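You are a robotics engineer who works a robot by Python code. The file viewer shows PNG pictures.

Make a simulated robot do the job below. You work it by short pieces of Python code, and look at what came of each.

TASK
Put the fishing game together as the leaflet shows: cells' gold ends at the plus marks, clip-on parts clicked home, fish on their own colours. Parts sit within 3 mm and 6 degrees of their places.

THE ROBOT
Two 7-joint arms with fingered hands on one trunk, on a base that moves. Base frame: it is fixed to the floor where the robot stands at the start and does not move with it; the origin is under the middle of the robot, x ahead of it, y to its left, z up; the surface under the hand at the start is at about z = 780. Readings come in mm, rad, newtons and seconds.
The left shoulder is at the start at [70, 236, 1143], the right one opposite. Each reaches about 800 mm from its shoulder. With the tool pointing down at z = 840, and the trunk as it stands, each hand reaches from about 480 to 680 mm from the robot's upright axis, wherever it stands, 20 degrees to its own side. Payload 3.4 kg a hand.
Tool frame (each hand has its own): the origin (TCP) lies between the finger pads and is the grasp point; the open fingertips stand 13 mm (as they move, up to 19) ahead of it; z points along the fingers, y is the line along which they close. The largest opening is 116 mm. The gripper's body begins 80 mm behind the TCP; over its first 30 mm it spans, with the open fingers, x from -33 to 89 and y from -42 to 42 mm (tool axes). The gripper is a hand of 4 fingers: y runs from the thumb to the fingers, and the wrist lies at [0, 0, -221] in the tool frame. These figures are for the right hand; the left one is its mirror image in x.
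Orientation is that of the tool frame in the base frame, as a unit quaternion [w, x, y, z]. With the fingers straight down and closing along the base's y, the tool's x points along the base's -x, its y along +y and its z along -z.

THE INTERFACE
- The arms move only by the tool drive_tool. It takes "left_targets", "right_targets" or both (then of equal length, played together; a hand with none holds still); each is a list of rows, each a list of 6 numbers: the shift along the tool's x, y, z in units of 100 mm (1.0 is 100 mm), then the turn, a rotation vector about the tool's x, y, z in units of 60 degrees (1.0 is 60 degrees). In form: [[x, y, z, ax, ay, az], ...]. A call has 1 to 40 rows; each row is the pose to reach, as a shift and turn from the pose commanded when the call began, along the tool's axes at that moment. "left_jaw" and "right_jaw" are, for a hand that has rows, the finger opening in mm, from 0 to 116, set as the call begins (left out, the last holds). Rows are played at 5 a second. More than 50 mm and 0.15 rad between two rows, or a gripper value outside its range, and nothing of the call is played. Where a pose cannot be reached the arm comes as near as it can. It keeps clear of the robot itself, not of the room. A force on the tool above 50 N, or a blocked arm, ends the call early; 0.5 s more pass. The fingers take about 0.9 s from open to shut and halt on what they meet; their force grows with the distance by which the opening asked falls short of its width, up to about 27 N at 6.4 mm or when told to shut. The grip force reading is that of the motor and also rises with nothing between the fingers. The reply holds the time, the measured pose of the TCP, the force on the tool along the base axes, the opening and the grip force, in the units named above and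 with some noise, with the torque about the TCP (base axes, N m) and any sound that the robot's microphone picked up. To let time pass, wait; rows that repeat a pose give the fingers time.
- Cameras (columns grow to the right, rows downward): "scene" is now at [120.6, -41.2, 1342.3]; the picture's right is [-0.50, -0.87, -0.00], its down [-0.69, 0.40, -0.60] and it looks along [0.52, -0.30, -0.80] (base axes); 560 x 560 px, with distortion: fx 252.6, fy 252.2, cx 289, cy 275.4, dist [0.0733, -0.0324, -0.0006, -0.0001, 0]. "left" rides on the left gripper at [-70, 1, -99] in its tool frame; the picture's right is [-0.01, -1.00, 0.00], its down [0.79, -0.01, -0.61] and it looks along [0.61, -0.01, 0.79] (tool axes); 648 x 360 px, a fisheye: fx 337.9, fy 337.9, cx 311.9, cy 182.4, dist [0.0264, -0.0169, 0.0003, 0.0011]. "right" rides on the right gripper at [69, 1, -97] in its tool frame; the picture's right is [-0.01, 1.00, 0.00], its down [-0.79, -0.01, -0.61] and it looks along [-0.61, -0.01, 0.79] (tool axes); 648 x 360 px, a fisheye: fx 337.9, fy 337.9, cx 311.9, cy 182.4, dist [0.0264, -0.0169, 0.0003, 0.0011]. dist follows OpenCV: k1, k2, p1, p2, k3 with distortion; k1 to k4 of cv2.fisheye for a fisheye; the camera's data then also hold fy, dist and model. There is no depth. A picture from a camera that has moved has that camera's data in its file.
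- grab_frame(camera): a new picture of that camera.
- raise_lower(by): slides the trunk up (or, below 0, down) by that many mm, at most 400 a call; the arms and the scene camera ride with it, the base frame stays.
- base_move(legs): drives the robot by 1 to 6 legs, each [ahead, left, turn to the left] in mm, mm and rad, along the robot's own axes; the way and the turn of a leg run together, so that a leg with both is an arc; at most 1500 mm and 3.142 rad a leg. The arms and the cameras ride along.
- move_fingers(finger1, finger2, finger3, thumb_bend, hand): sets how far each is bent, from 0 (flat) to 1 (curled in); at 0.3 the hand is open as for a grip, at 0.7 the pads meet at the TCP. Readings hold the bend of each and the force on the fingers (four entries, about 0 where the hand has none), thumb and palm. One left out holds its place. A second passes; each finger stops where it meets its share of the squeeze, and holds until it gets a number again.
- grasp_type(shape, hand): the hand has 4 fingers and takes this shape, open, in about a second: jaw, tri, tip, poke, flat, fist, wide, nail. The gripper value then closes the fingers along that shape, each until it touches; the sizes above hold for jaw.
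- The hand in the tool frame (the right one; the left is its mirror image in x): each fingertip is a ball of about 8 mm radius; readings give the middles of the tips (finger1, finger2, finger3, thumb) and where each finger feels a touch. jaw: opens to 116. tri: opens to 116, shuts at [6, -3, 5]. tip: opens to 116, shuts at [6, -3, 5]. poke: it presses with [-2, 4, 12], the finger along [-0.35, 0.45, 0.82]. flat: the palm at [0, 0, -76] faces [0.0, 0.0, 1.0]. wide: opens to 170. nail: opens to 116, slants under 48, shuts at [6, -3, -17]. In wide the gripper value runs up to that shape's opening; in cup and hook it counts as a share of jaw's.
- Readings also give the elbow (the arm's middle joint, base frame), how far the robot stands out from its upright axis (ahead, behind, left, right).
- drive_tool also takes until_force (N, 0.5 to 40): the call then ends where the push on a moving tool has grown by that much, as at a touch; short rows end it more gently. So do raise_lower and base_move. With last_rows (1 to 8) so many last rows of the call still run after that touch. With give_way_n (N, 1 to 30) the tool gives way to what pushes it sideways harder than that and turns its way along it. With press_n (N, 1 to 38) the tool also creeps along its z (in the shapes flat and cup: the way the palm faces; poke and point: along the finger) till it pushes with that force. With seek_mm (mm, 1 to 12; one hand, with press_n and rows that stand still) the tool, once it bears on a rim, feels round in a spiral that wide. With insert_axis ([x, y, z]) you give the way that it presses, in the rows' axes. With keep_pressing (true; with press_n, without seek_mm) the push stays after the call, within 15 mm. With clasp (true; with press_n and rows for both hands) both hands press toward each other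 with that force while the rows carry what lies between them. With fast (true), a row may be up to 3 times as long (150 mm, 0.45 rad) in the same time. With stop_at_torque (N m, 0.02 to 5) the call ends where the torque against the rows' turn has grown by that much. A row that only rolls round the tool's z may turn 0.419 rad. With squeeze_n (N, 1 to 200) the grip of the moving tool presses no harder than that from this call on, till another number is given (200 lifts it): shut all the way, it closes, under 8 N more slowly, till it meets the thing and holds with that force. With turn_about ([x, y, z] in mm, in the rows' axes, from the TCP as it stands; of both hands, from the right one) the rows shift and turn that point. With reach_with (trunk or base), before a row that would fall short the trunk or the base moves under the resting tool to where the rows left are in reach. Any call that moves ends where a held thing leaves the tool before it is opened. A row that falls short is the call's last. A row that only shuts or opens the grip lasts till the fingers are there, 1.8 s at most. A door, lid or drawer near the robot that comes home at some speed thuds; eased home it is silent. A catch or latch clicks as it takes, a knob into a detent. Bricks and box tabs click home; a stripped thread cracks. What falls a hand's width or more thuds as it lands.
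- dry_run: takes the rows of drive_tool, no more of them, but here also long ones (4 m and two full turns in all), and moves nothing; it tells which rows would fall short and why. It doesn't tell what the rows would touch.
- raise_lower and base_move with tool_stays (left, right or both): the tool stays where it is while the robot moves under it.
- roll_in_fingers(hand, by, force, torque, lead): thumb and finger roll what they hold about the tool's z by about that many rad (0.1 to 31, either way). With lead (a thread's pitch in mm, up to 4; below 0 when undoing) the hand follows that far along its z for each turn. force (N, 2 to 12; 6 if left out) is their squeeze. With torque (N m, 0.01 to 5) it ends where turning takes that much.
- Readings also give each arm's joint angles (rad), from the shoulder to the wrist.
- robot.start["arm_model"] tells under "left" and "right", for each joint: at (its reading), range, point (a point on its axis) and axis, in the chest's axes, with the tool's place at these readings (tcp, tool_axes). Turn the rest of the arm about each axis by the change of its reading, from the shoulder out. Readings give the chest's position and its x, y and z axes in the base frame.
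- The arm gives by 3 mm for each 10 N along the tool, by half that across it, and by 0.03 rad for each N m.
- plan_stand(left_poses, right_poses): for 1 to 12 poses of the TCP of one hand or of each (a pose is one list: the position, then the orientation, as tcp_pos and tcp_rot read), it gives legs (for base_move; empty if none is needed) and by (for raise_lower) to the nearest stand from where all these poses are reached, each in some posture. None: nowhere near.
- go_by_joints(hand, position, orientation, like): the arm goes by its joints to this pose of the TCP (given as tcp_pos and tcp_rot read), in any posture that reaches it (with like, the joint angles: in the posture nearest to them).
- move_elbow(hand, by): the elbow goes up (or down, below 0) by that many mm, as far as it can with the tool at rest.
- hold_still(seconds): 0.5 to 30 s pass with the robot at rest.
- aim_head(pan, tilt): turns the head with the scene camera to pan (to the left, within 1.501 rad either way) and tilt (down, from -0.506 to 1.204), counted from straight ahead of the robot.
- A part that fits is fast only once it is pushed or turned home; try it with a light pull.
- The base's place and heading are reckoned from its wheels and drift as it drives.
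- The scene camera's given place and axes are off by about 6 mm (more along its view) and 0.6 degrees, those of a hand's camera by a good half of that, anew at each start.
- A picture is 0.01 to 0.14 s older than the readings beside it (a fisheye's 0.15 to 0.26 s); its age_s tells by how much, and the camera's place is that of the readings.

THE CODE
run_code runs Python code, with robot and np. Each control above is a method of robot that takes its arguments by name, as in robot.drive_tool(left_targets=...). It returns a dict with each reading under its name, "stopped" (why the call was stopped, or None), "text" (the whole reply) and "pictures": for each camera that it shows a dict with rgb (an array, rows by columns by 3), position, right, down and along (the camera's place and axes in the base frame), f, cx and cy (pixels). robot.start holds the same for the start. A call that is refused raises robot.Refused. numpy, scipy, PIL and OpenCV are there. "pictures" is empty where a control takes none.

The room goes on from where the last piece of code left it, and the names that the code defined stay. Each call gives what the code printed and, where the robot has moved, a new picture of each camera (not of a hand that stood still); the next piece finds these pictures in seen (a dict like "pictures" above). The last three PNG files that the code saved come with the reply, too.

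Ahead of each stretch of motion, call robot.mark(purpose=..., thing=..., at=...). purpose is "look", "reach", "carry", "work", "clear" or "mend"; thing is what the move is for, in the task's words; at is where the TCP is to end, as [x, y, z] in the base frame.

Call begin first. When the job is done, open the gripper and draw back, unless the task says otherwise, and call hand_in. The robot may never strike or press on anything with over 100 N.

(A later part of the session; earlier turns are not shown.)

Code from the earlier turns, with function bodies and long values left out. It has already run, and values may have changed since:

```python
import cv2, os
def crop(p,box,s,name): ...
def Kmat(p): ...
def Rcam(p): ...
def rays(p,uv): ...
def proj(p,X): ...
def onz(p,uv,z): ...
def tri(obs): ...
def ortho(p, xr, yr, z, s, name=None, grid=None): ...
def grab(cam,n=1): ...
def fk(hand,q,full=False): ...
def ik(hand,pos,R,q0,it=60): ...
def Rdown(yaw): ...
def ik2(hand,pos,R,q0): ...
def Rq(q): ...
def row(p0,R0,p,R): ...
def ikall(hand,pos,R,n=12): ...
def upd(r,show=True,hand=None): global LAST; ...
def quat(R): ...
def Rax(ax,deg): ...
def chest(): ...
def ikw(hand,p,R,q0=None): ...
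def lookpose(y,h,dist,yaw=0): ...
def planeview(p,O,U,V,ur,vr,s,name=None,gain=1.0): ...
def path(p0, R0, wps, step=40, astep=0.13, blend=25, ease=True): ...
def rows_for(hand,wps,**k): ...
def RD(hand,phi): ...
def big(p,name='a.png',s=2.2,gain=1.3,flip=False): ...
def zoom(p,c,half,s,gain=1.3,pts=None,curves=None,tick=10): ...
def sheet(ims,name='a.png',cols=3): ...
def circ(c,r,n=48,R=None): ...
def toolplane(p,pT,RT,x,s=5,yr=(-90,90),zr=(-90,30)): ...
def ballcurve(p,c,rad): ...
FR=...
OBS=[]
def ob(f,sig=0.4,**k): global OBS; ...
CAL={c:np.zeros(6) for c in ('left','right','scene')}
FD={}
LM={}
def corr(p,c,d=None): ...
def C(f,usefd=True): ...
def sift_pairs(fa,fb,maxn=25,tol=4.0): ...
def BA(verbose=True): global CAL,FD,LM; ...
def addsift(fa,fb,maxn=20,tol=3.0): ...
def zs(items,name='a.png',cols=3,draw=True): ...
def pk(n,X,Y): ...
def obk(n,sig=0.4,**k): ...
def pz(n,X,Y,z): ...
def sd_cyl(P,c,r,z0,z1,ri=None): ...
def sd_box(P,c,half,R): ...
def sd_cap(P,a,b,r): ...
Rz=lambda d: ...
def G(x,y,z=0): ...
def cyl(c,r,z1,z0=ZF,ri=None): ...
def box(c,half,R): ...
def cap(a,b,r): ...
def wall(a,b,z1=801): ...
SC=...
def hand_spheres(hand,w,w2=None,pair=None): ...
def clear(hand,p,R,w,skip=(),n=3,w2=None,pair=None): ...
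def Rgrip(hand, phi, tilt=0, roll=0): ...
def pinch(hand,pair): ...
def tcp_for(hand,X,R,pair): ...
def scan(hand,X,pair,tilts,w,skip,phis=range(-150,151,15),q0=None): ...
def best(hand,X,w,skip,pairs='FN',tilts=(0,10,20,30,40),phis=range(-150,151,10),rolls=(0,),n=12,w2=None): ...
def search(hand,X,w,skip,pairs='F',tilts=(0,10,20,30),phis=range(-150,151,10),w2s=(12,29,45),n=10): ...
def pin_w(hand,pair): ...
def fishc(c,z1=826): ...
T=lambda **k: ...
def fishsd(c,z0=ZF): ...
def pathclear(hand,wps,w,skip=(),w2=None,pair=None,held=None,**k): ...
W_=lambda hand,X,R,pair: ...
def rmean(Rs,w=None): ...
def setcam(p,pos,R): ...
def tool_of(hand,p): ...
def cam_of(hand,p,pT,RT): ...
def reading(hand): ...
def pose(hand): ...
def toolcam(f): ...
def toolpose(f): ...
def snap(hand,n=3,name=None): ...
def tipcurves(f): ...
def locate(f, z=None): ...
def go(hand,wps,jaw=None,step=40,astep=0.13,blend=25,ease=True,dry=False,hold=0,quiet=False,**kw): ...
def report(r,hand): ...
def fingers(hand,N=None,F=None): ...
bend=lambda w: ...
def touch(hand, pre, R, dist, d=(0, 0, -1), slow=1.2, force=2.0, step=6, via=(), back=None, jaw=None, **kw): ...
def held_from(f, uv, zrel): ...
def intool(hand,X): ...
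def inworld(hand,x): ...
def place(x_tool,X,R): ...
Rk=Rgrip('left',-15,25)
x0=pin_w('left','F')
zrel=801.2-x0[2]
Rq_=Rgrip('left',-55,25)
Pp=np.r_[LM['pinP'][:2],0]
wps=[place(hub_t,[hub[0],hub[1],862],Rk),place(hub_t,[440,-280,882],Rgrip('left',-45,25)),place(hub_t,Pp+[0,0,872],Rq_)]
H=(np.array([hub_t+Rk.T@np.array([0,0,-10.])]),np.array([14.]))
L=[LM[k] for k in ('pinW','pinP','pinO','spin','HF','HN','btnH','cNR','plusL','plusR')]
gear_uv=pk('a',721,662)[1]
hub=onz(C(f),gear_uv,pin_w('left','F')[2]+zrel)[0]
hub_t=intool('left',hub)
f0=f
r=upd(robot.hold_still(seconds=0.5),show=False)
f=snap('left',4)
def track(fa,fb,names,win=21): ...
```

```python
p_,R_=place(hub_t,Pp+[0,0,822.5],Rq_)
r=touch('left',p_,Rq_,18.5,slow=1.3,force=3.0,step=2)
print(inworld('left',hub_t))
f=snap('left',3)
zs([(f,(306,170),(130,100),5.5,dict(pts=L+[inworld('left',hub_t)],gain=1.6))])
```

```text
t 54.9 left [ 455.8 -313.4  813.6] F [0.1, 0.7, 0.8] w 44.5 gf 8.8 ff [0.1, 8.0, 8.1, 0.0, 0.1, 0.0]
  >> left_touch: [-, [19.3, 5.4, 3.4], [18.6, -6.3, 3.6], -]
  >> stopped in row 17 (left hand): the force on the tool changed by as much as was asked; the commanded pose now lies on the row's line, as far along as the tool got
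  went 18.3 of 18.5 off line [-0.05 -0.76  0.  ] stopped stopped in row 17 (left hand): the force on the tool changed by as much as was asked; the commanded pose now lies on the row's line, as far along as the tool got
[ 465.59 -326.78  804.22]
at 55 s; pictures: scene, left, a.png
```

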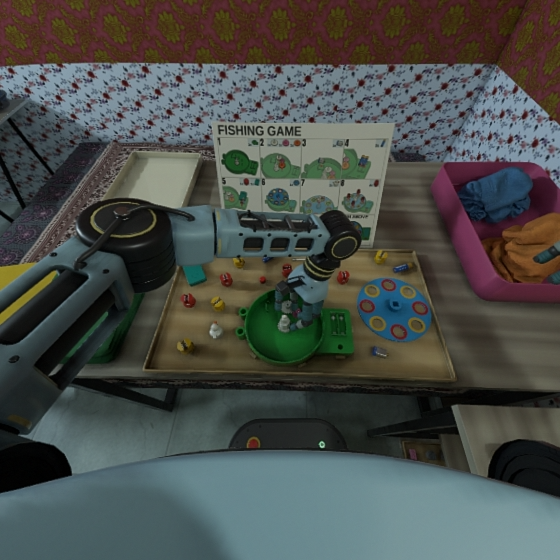

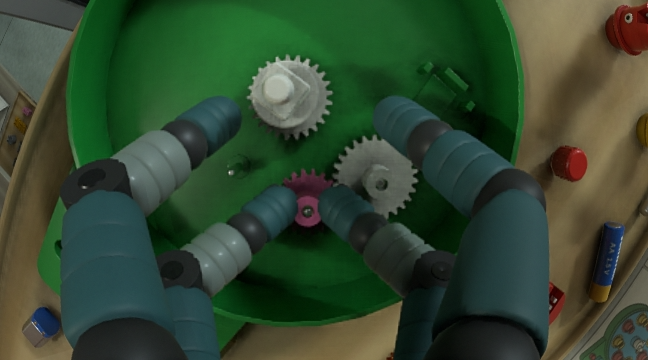

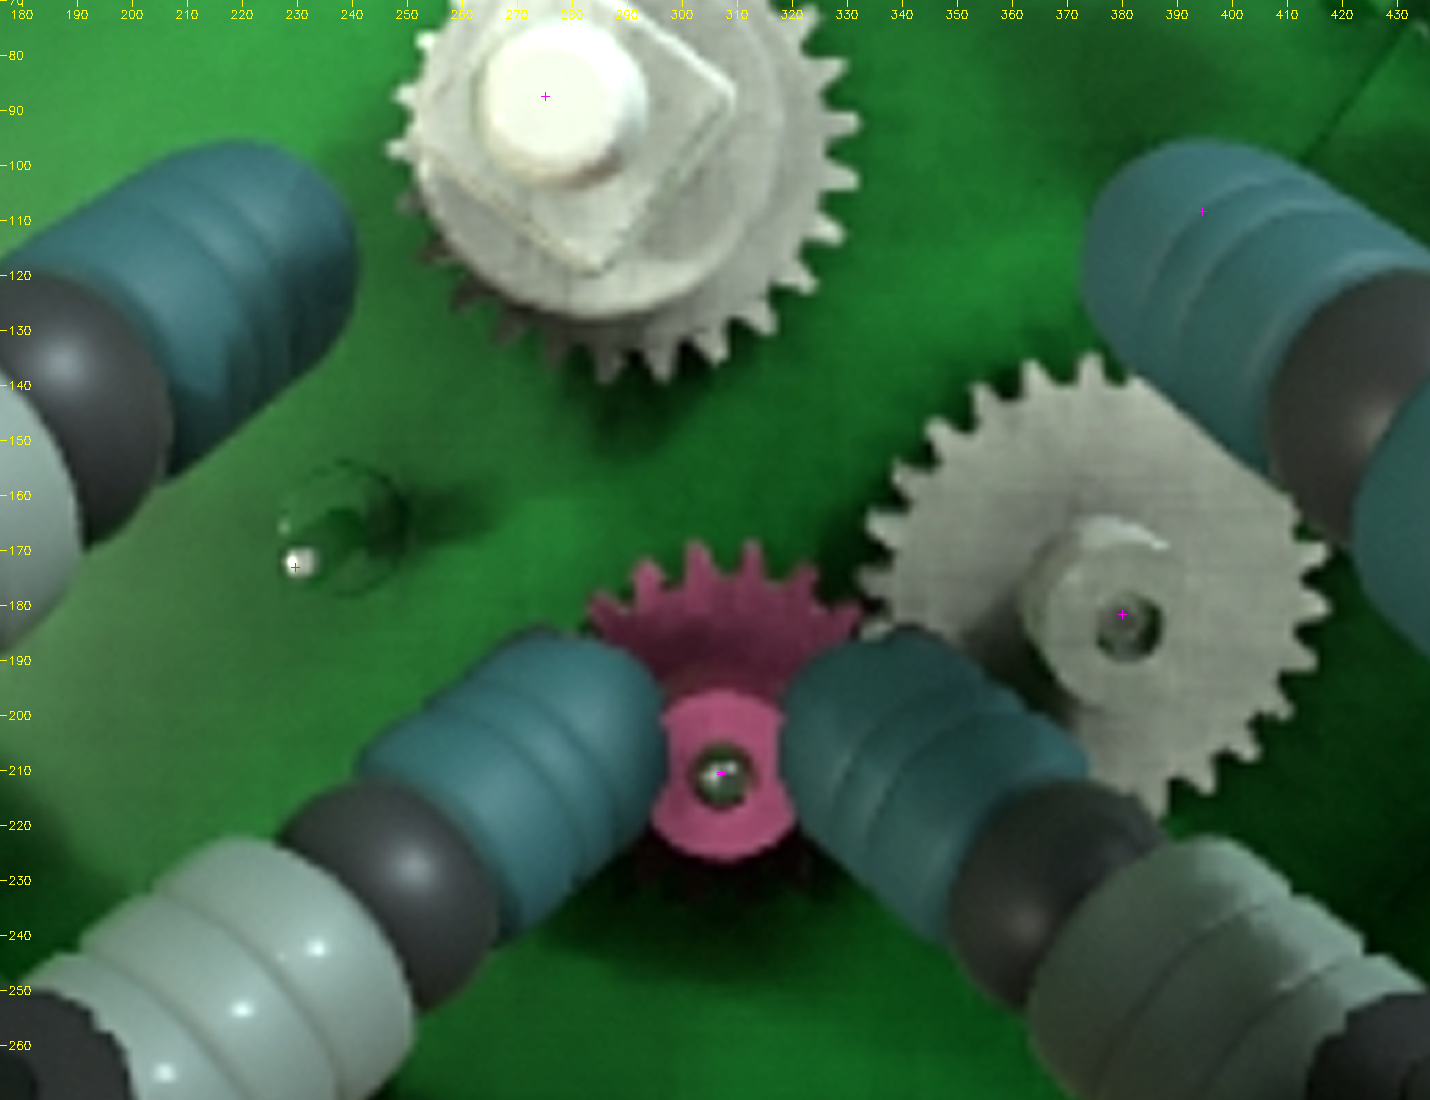

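```python
robot.mark(purpose='clear',thing='pink gear',at=(pose('left')[0]+[0,0,60]).tolist())
r=fingers('left',F=0.66)
SC.pop('pinP'); SC['hP']=cyl(LM['pinP'],6,805.3); SC['dP']=cyl(LM['pinP'],12.5,794)
print('place'); search('left',[*LM['pinO'][:2],802],22,('pinO','pfloor','dW','dP','sgear'),tilts=(0,12,20,28),w2s=(10,22,45),phis=range(-150,151,5),n=16)
print('pick'); search('left',[*LM['hubO'][:2],797.5],25,('gearO','floor'),tilts=(0,12,20,28),w2s=(25,),phis=range(-150,151,15),n=30)
```

```text
t 56.4 left [ 456.9 -312.5  813.4] F [0.1, 0.3, 0.8] w 44.5 gf 0.6 ff [0.0, 0.1, 1.2, 0.0, 0.1, 0.0]
  >> left_mean force: [0.2, -0.38, 2.21]
  >> left_touch: [-, -, [19.7, -7.7, 7.4], -]
  >> right_mean force: [0.08, 0.15, 0.01]
  tips [[-19.2, 29.5, 5.4], [18.6, 13.6, 3.2], [19.5, -12.2, 4.4], [-18.9, -29.4, 5.0]] [0.55, 0.66, 0.68, 0.55]
place
F tilt 28 phi 55 w2 10 [(3.4, 'sp3', 'proxF'), (4.3, 'sp1', 'midF')] ik 0.75
F tilt 28 phi -105 w2 45 [(3.2, 'hP', 'tipF'), (4.1, 'sp1', 'tipN')] ik 0.22
F tilt 28 phi 60 w2 10 [(3.1, 'hP', 'tipF'), (4.3, 'rim', 'tipN')] ik 0.72
F tilt 28 phi 120 w2 10 [(2.7, 'hP', 'tipF'), (4.0, 'sp3', 'proxF')] ik 0.41
F tilt 20 phi 50 w2 10 [(2.6, 'rim', 'tipN'), (4.1, 'sp3', 'proxF')] ik 0.68
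F tilt 20 phi -105 w2 45 [(2.5, 'hW', 'tipN'), (2.8, 'hP', 'tipF')] ik 0.35
F tilt 20 phi 125 w2 10 [(2.5, 'rim', 'tipN'), (4.0, 'hP', 'tipF')] ik 0.50
F tilt 20 phi 55 w2 10 [(2.3, 'rim', 'tipN'), (6.4, 'hP', 'tipF')] ik 0.70
F tilt 20 phi 120 w2 10 [(2.2, 'hP', 'tipF'), (2.2, 'rim', 'tipN')] ik 0.51
F tilt 20 phi 60 w2 10 [(2.1, 'rim', 'tipN'), (4.4, 'hP', 'tipF')] ik 0.71
F tilt 20 phi 65 w2 10 [(2.0, 'rim', 'tipN'), (2.5, 'hP', 'tipF')] ik 0.69
F tilt 20 phi 130 w2 10 [(1.9, 'sp1', 'midF'), (1.9, 'sp3', 'proxF')] ik 0.50
F tilt 28 phi 55 w2 22 [(1.7, 'rim', 'tipN'), (3.4, 'sp3', 'proxF')] ik 0.75
F tilt 28 phi 60 w2 22 [(1.6, 'rim', 'tipN'), (3.1, 'hP', 'tipF')] ik 0.72
F tilt 28 phi 120 w2 22 [(1.6, 'rim', 'tipN'), (2.7, 'hP', 'tipF')] ik 0.41
F tilt 28 phi -100 w2 45 [(1.5, 'hP', 'tipF'), (7.3, 'sp1', 'tipN')] ik 0.22
pick
F tilt 28 phi -90 w2 25 [(17.1, 'rC', 'tipN'), (17.3, 'rodB', 'midF')] no ik
F tilt 20 phi 75 w2 25 [(16.8, 'rD', 'tipN'), (17.5, 'rodB', 'midF')] ik 0.45
F tilt 28 phi -105 w2 25 [(16.8, 'rC', 'tipN'), (20.1, 'rodB', 'midF')] no ik
F tilt 28 phi 75 w2 25 [(16.2, 'rodB', 'midF'), (16.4, 'rim', 'proxF')] ik 0.52
F tilt 28 phi 90 w2 25 [(15.8, 'rD', 'tipN'), (16.0, 'rim', 'proxF')] ik 0.59
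F tilt 12 phi 75 w2 25 [(15.4, 'rD', 'tipN'), (18.4, 'rodB', 'midF')] ik 0.36
F tilt 20 phi -90 w2 25 [(15.1, 'rC', 'tipN'), (17.9, 'rodB', 'midF')] no ik
F tilt 0 phi 75 w2 25 [(14.7, 'rD', 'tipN'), (19.3, 'rodB', 'midF')] ik 0.20
F tilt 20 phi -105 w2 25 [(14.7, 'rC', 'tipN'), (17.8, 'rodB', 'tipN')] ik 0.00
F tilt 12 phi -90 w2 25 [(13.7, 'rC', 'tipN'), (18.2, 'rodB', 'midF')] ik 0.12
F tilt 20 phi 90 w2 25 [(13.7, 'rD', 'tipN'), (17.7, 'rodB', 'midF')] ik 0.50
F tilt 12 phi -105 w2 25 [(13.3, 'rC', 'tipN'), (15.1, 'rodB', 'tipN')] ik 0.16
F tilt 0 phi -90 w2 25 [(12.9, 'rC', 'tipN'), (12.9, 'rim', 'midN')] ik 0.35
F tilt 12 phi 90 w2 25 [(12.2, 'rD', 'tipN'), (18.1, 'rodB', 'midF')] ik 0.39
F tilt 28 phi 60 w2 25 [(12.2, 'rD', 'tipN'), (17.2, 'rodB', 'midF')] ik 0.42
F tilt 0 phi 90 w2 25 [(11.4, 'rD', 'tipN'), (18.3, 'rodB', 'midF')] ik 0.18
F tilt 28 phi -75 w2 25 [(11.2, 'rC', 'tipN'), (16.2, 'rodB', 'midF')] no ik
F tilt 28 phi -120 w2 25 [(11.0, 'rC', 'tipN'), (16.8, 'rodB', 'tipN')] no ik
F tilt 28 phi 105 w2 25 [(10.8, 'rD', 'tipN'), (19.5, 'rodB', 'midF')] ik 0.63
F tilt 0 phi -105 w2 25 [(10.6, 'rodB', 'tipN'), (12.5, 'rC', 'tipN')] ik 0.33
F tilt 28 phi 120 w2 25 [(10.5, 'rD', 'tipN'), (15.1, 'rC', 'proxF')] ik 0.64
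F tilt 28 phi 45 w2 25 [(10.4, 'rD', 'tipN'), (14.6, 'rC', 'proxF')] ik 0.27
F tilt 28 phi -135 w2 25 [(10.1, 'rC', 'tipN'), (14.4, 'rodB', 'tipN')] ik 0.10
F tilt 28 phi -60 w2 25 [(10.1, 'rC', 'tipN'), (13.0, 'rD', 'proxF')] no ik
F tilt 20 phi 60 w2 25 [(10.0, 'rD', 'tipN'), (18.9, 'rodB', 'midF')] ik 0.38
F tilt 0 phi 0 w2 25 [(9.8, 'rC', 'proxF'), (10.6, 'rD', 'proxF')] ik 0.32
F tilt 0 phi -15 w2 25 [(9.7, 'rD', 'proxF'), (9.9, 'rC', 'proxF')] ik 0.34
F tilt 12 phi -30 w2 25 [(9.2, 'rD', 'proxF'), (9.4, 'rC', 'midN')] ik 0.08
F tilt 20 phi -75 w2 25 [(9.1, 'rC', 'tipN'), (17.4, 'rodB', 'midF')] no ik
F tilt 20 phi -120 w2 25 [(8.9, 'rC', 'tipN'), (12.7, 'rodB', 'tipN')] ik 0.09
at 57 s; pictures: scene
```

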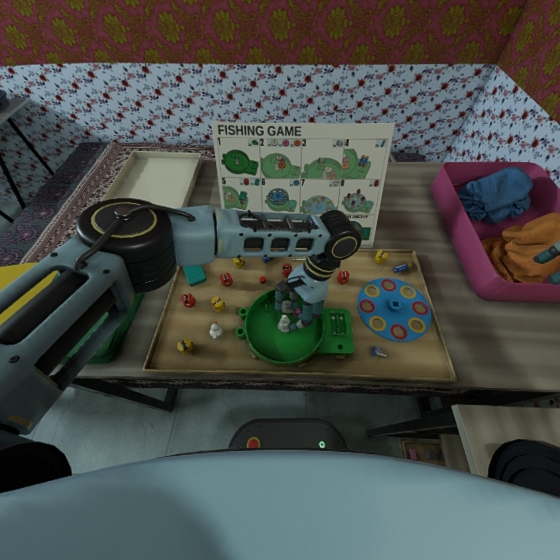

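```python
Ro=Rgrip('left',60,25); Xo=LM['hubO'].copy(); Xo[2]=801.3
x0=pin_w('left','F')
robot.mark(purpose='clear',thing='pink gear',at=(pose('left')[0]+[0,0,14]).tolist())
r=go('left',[W_('left',x0+[0,0,14],Rq_,'F')],step=6)
wps=[W_('left',[x0[0]+3,x0[1]-3,868],Rq_,'F'),W_('left',[Xo[0]-8,Xo[1]+2,860],Rgrip('left',50,25),'F'),W_('left',[*Xo[:2],832],Ro,'F'),W_('left',[*Xo[:2],815],Ro,'F')]
print(pathclear('left',wps,26,w2=44,pair='F',blend=12,skip=('dW','dP','pfloor')))
zs([(snap('left',2),(306,170),(130,100),5.5,dict(gain=1.6))],'b.png')
```

```text
t 58.2 left [ 455.4 -313.1  827. ] F [-0.1, 0.1, 0.1] w 44.5 gf 0.1 ff [0.1, 0.0, 0.0, 0.1, 0.0, 0.0]
  rows 4 err [-0.46 -0.41 -0.75] [-0.1   0.34 -0.1 ] q [1.442, -0.066, -1.792, 1.262, 1.679, -1.731, -1.185]
[(4.0, 'gearO', 'tipF', [567.0, -385.0, 828.0]), (8.2, 'sp2', 'tipN', [456.0, -313.0, 835.0]), (9.7, 'hW', 'tipF', [456.0, -313.0, 835.0]), (11.6, 'sp3', 'tipN', [456.0, -313.0, 835.0])]
at 58 s; pictures: scene, left, b.png
```

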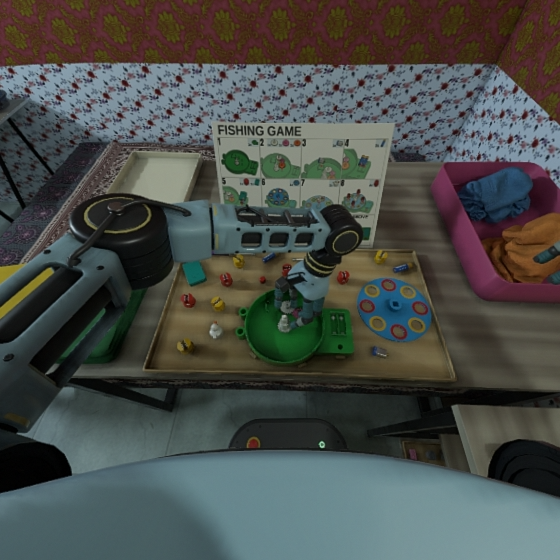

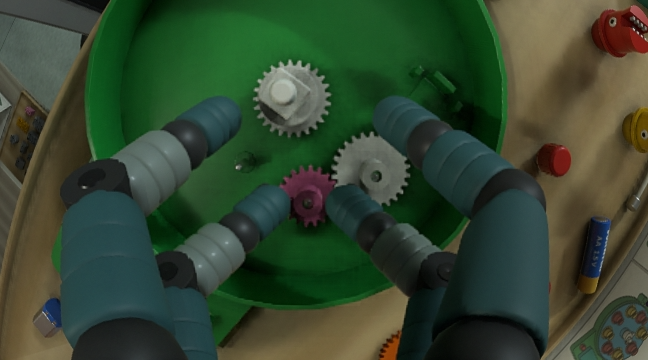

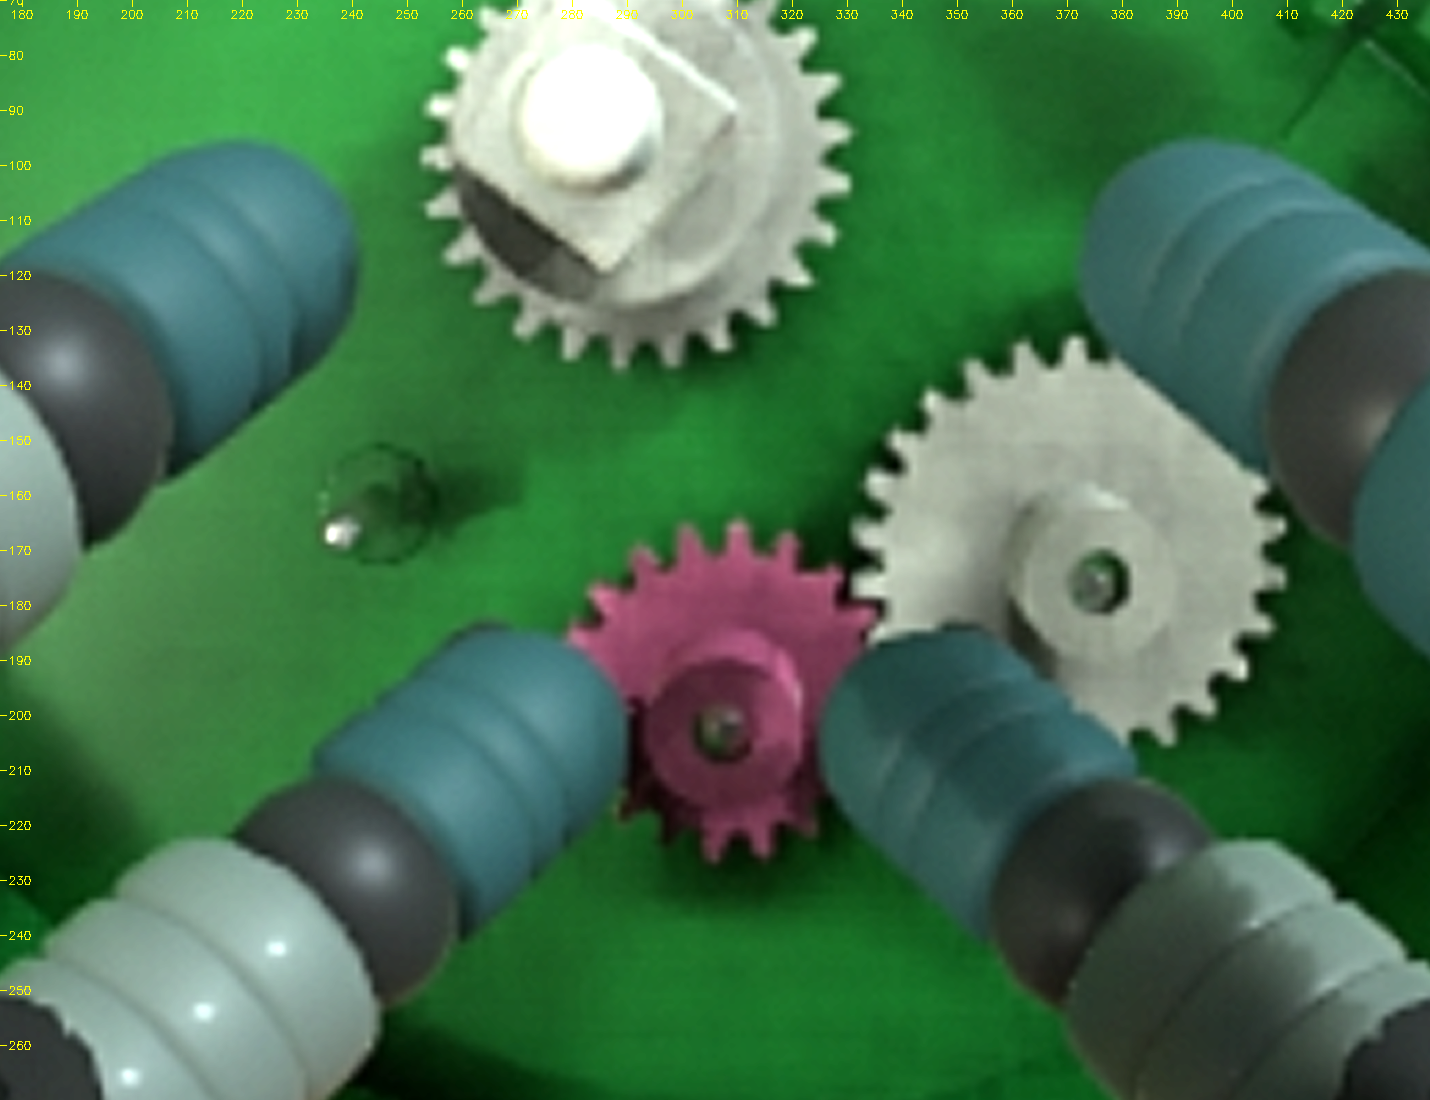

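```python
x0=pin_w('left','F')
wps=[W_('left',[x0[0]+8,x0[1]-8,862],Rq_,'F'),W_('left',[Xo[0]-8,Xo[1]+2,860],Rgrip('left',50,25),'F'),W_('left',[*Xo[:2],834],Ro,'F'),W_('left',[*Xo[:2],814],Ro,'F')]
print(clear('left',*pose('left'),33),pathclear('left',wps,33,blend=12,skip=('dW','dP','pfloor','gearO')))
robot.mark(purpose='reach',thing='orange gear',at=tcp_for('left',[*Xo[:2],798],Ro,'F').tolist())
r=go('left',wps,blend=12,step=35,dry=True,jaw=33,hold=1)
f=snap('left'); print(f,pin_w('left','F'))
zs([(f,Xo,(100,70),7,dict(gain=1.6,curves=[circ(Xo,6),circ(Xo,2.5),circ(Xo-[0,0,11],21)]+tipcurves(f)))])
```

```text
[(2.2, 'hW', 'tipF'), (3.2, 'sp2', 'tipN'), (5.2, 'sp1', 'tipN')] [(4.0, 'sp2', 'tipN', [457.0, -314.0, 835.0]), (6.8, 'sp3', 'tipN', [457.0, -314.0, 835.0]), (9.3, 'hW', 'tipF', [457.0, -314.0, 835.0]), (11.3, 'sp1', 'tipN', [457.0, -314.0, 835.0])]
t 62.6 left [ 568.6 -385.5  826.4] F [-0.4, -0.1, 0.0] w 32.9 gf 0.1 ff [0.1, 0.1, 0.0, 0.0, 0.0, 0.1]
  rows 20 err [ 1.62 -0.25 -0.16] [-0.01 -0.21 -0.1 ] q [1.353, 0.052, -1.62, 0.99, 1.831, -1.232, 0.328]
l19 [ 575.15 -372.69  814.88]
at 63 s; pictures: scene, left, a.png
```

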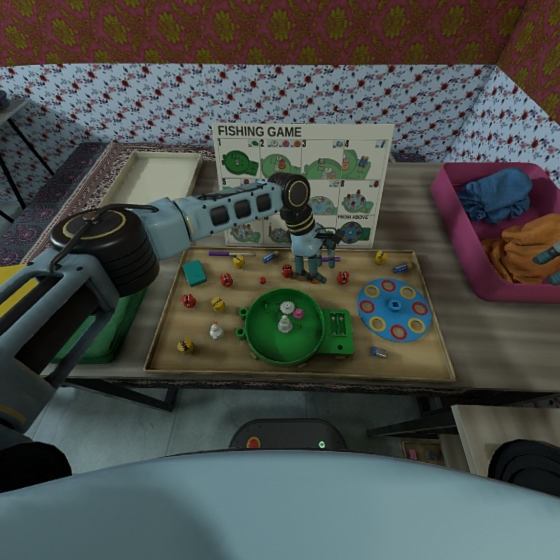

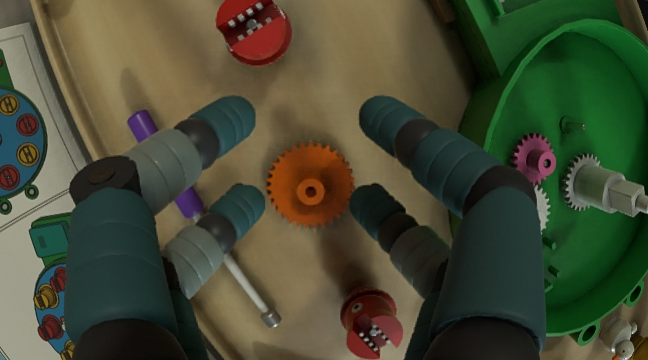

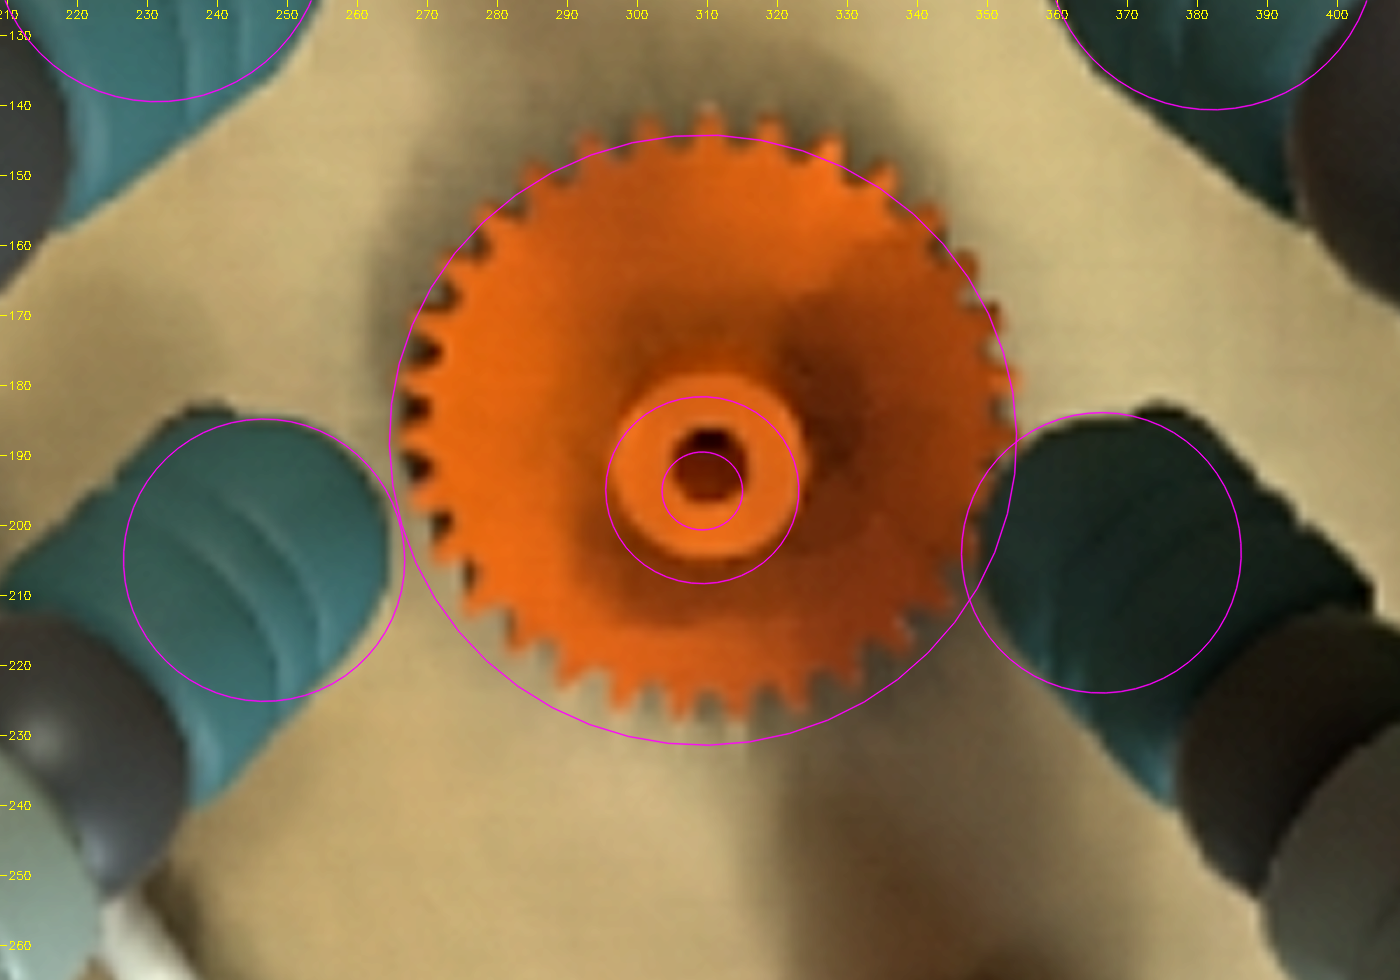

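```python
Xo=onz(C(f),[310.3,191.4],801.3)[0]; print(Xo)
r=touch('left',tcp_for('left',[*Xo[:2],800.4],Ro,'F'),Ro,2.8,slow=1.4,force=3)
r=fingers('left',N=bend(10),F=0.75)
f=snap('left'); print(f,pin_w('left','F'))
zs([(f,Xo,(80,60),8,dict(gain=1.6,curves=[circ(Xo,6),circ(Xo,2.5),circ(Xo-[0,0,11],20.7)]))])
```

```text
[ 573.32 -373.38  801.3 ]
t 64.0 left [ 566.2 -386.2  811.4] F [-1.2, 0.8, 0.3] w 32.9 gf 0.1 ff [0.0, 0.0, 0.0, 0.1, 0.1, 0.0]
  went 1.6 of 2.8 off line [0.44 0.26 0.  ] stopped None
t 64.9 left [ 566.1 -386.1  811.7] F [-0.5, 0.8, 0.1] w 13.0 gf 6.6 ff [0.0, 6.2, 6.6, 0.0, 0.1, 0.0]
  >> left_mean force: [0.39, 0.11, 0.37]
  >> left_touch: [-, [23.2, 18.9, 12.9], [21.6, -18.3, 14.0], -]
  >> right_mean force: [-0.08, 0.17, -0.04]
  tips [[-19.0, 13.4, 4.9], [19.1, 17.0, 4.1], [19.2, -17.5, 4.5], [-18.7, -14.1, 5.2]] [0.66, 0.63, 0.63, 0.66]
l20 [ 573.25 -373.73  798.24]
at 65 s; pictures: scene, left, a.png
```

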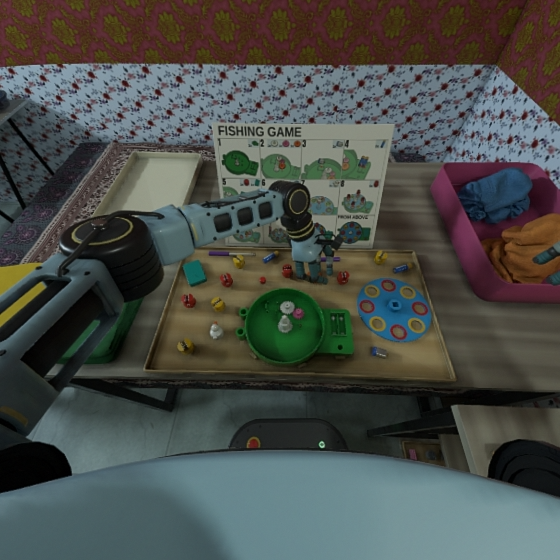

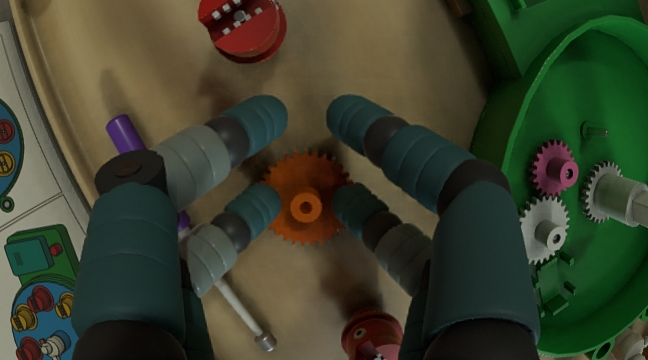

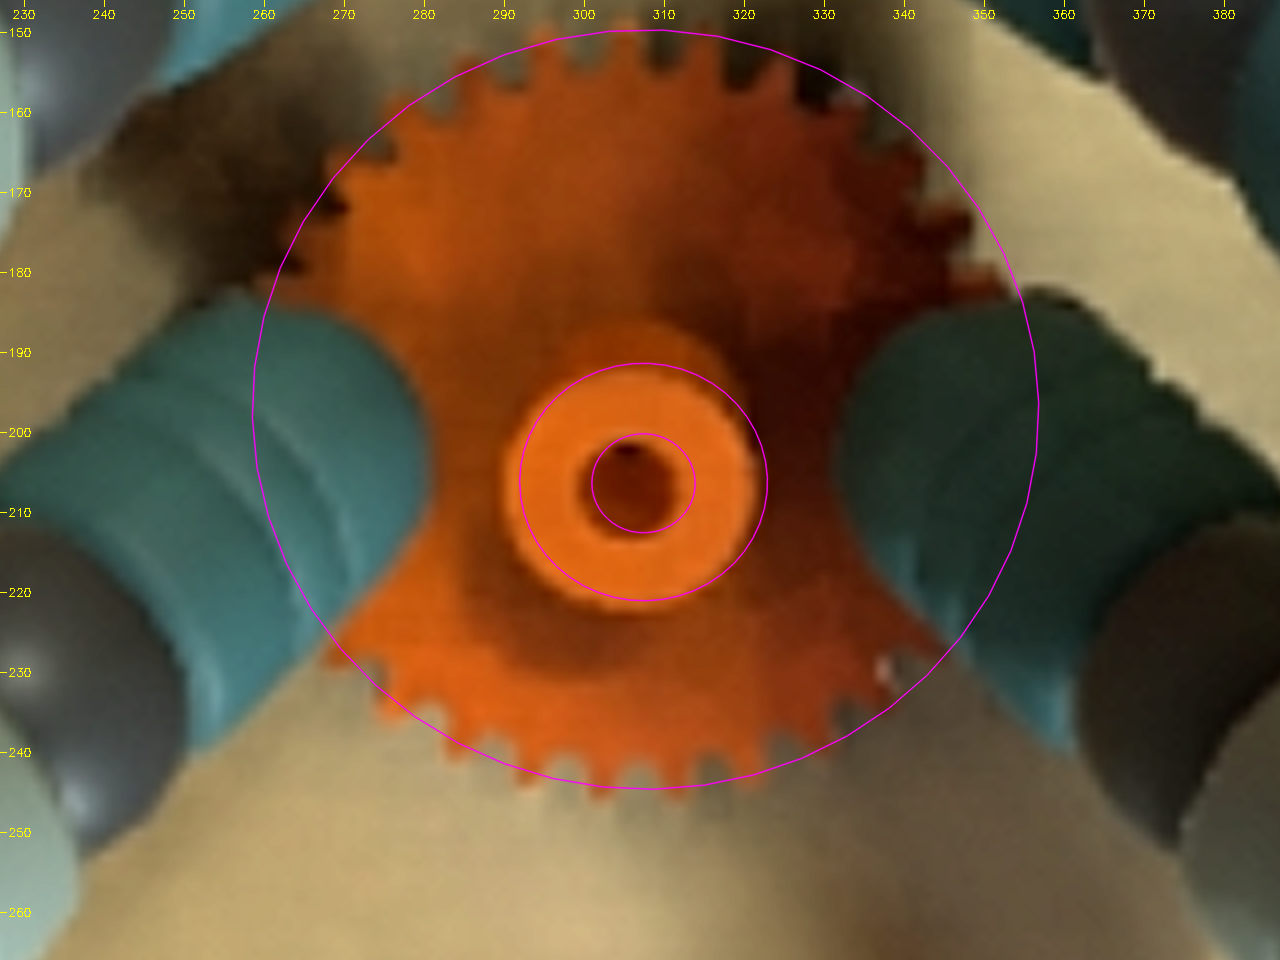

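```python
x0=pin_w('left','F'); gear_uv=np.array([305.7,207.2]); hub=onz(C(f),gear_uv,801.3)[0]; hub_t=intool('left',hub); zrel=801.3-x0[2]; print(hub,hub_t)
del SC['gearO']
Rq_=Rgrip('left',55,25); Po=np.r_[LM['pinO'][:2],0]
wps=[place(hub_t,[hub[0],hub[1],858],Ro),place(hub_t,Po+[2,-8,862],Rq_),place(hub_t,Po+[0,0,826],Rq_)]
H=(np.array([hub_t+Ro.T@np.array([12*np.cos(a),12*np.sin(a),-12.]) for a in np.arange(0,6.28,0.785)]),np.full(8,8.))
print(pathclear('left',wps,19,w2=11,pair='F',held=H,skip=('floor','pinO'),blend=20))
print(clear('left',*place(hub_t,Po+[0,0,805.5],Rq_),22,('floor','pinO','dW','dP','pfloor'),4,11,19))
robot.mark(purpose='carry',thing='orange gear',at=place(hub_t,Po+[0,0,805.5],Rq_)[0].tolist())
r=go('left',wps,step=25,blend=20,dry=True,hold=2)
f=snap('left',4); print(f,inworld('left',hub_t))
L=[LM[k] for k in ('pinW','pinP','pinO','spin','HF','HN','btnH','cNR','cFL','plusL','plusR')]
zs([(f,(306,180),(130,90),5.5,dict(pts=L+[inworld('left',hub_t)],gain=1.6))])
zs([(f,LM[k],22,9,dict(pts=L,gain=1.5)) for k in ('pinP','pinW','spin','HF','HN','btnH','plusL','plusR')],'b.png',4)
```

```text
[ 574.04 -373.41  801.3 ] [18.32  0.54  1.94]
[(6.0, 'sp1', 'held', [423.0, -344.0, 835.0]), (8.6, 'sp2', 'midF', [423.0, -344.0, 835.0]), (9.8, 'hP', 'held', [423.0, -344.0, 835.0]), (10.9, 'rD', 'tipN', [566.0, -387.0, 817.0])]
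[(3.0, 'rim', 'tipN'), (5.4, 'sp3', 'proxF'), (6.3, 'sp1', 'midF'), (6.4, 'hP', 'tipF')]
t 67.8 left [ 424.5 -343.9  834.9] F [-0.1, 0.1, -0.1] w 12.9 gf 5.8 ff [0.0, 6.2, 6.2, 0.0, 0.0, 0.0]
  >> left_mean force: [0.18, -0.21, -0.54]
  >> left_touch: [-, [23.0, 20.2, 12.1], [21.7, -19.0, 13.9], -]
  >> right_mean force: [-0.15, 0.45, -0.13]
  rows 13 err [ 1.08  0.1  -0.6 ] [-0.07 -0.01  0.29] q [1.395, 0.419, -1.719, 1.817, 1.686, -1.089, 0.717]
l21 [ 432.94 -331.6   826.39]
at 68 s; pictures: scene, left, a.png, b.png
```

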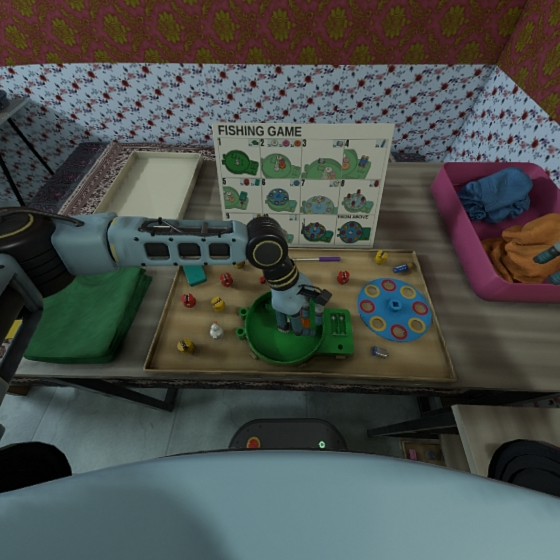

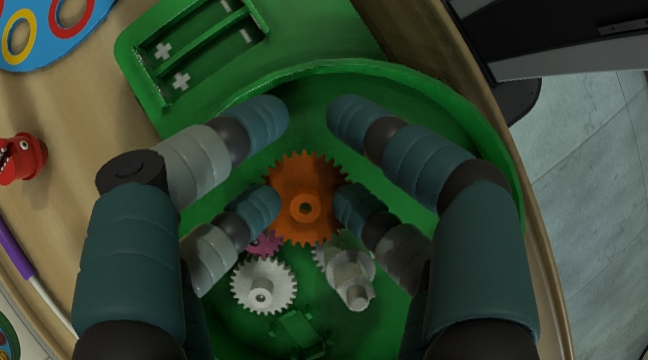

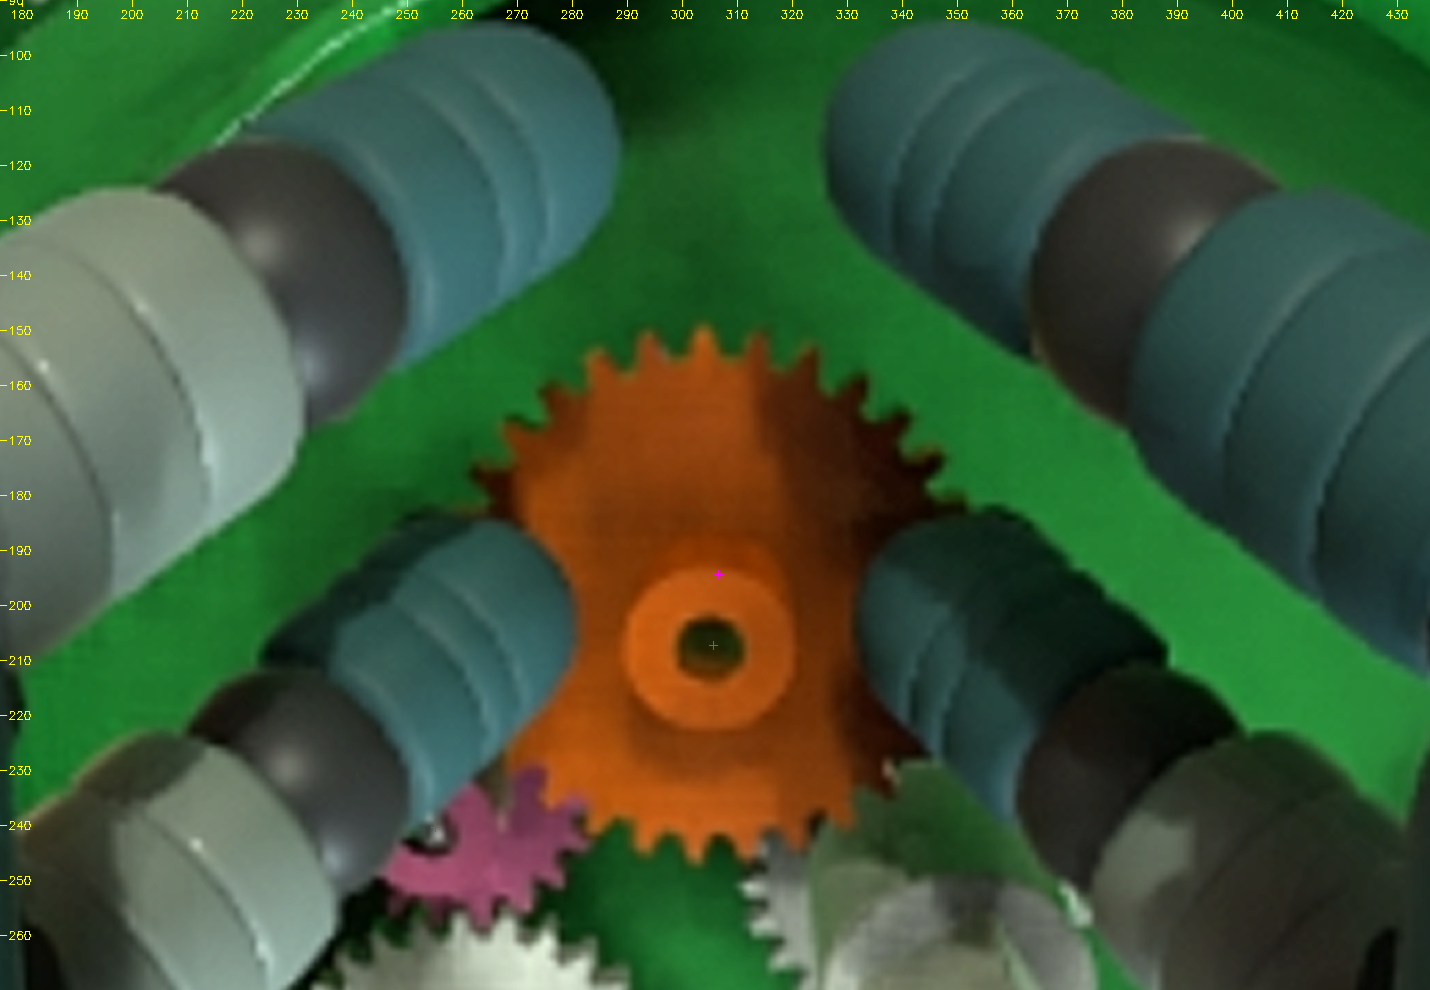

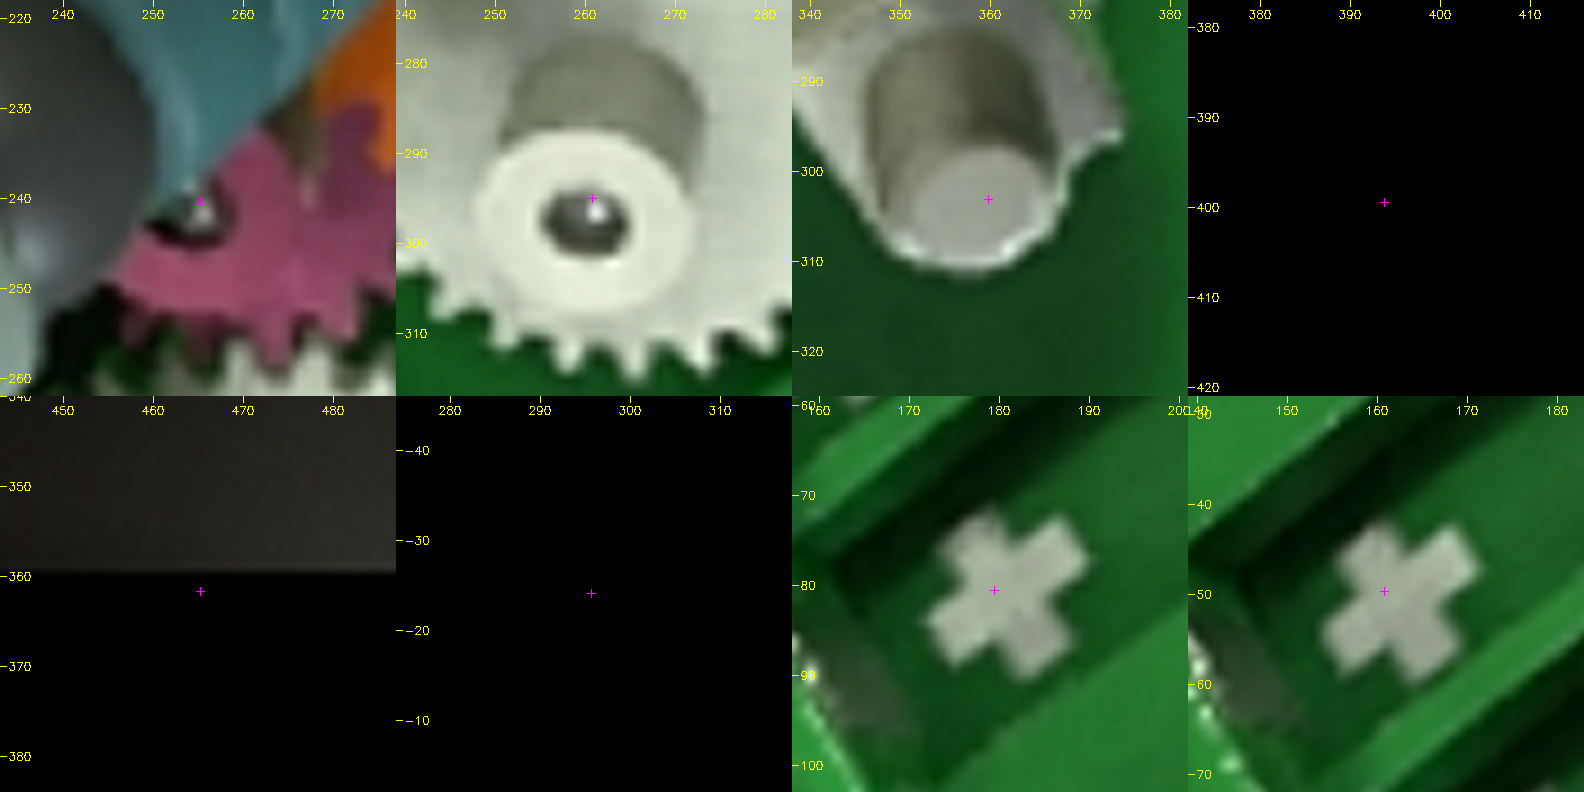

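```python
obk('b',spin=(978,203),plusL=(1007,593),plusR=(1399,601)); obk('b',0.9,pinW=(588,213),pinP=(198,205))
BA(False); print(CAL['left'][:3],np.degrees(CAL['left'][3:]),FD[f][:3])
for k in ('pinW','pinP','pinO','spin','plusL','plusR','btnH'): print(k,LM[k])
locate(f)
gear_uv=pk('a',710,649)[1]; hub=onz(C(f),gear_uv,pin_w('left','F')[2]+zrel)[0]; hub_t=intool('left',hub); print(hub,hub_t)
Po=np.r_[LM['pinO'][:2],0]
p_,R_=place(hub_t,Po+[0,0,823],Rq_)
r=touch('left',p_,Rq_,19.5,slow=1.3,force=3.0,step=2)
print(inworld('left',hub_t))
f=snap('left',3)
zs([(f,(306,170),(130,100),5.5,dict(pts=L+[inworld('left',hub_t)],gain=1.6))])
```

```text
[ 1.87 -0.67  3.69] [0.22 0.12 0.14] [-0.2  -0.15  0.54]
pinW [ 481.99 -301.18  804.18]
pinP [ 465.63 -326.51  804.63]
pinO [ 432.65 -330.98  805.73]
spin [ 434.33 -294.83  845.81]
plusL [ 451.24 -407.98  800.12]
plusR [ 450.55 -426.16  800.15]
btnH [ 381.18 -414.41  805.93]
locate l21 [-0.2  -0.15  0.54] [-0.08 -0.01  0.07] res {'spin': [0.2, 0.1], 'plusL': [-0.1, 0.1], 'plusR': [-0.2, -0.1], 'pinW': [0.0, -1.2], 'pinP': [0.2, 0.2]}
[ 432.95 -331.83  826.9 ] [18.48  0.7   1.86]
t 71.9 left [ 423.1 -342.7  815.7] F [0.8, 0.3, -1.3] w 12.9 gf 5.7 ff [0.0, 6.1, 5.6, 0.1, 0.0, 0.0]
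  >> left_touch: [-, [23.3, 20.3, 14.2], [21.6, -18.1, 12.7], -]
  >> stopped in row 18 (left hand): the force on the tool changed by as much as was asked; the commanded pose now lies on the row's line, as far along as the tool got
  went 16.8 of 19.5 off line [0.18 0.96 0.  ] stopped stopped in row 18 (left hand): the force on the tool changed by as much as was asked; the commanded pose now lies on the row's line, as far along as the tool got
[ 432.71 -330.74  806.21]
at 72 s; pictures: scene, left, a.png
```

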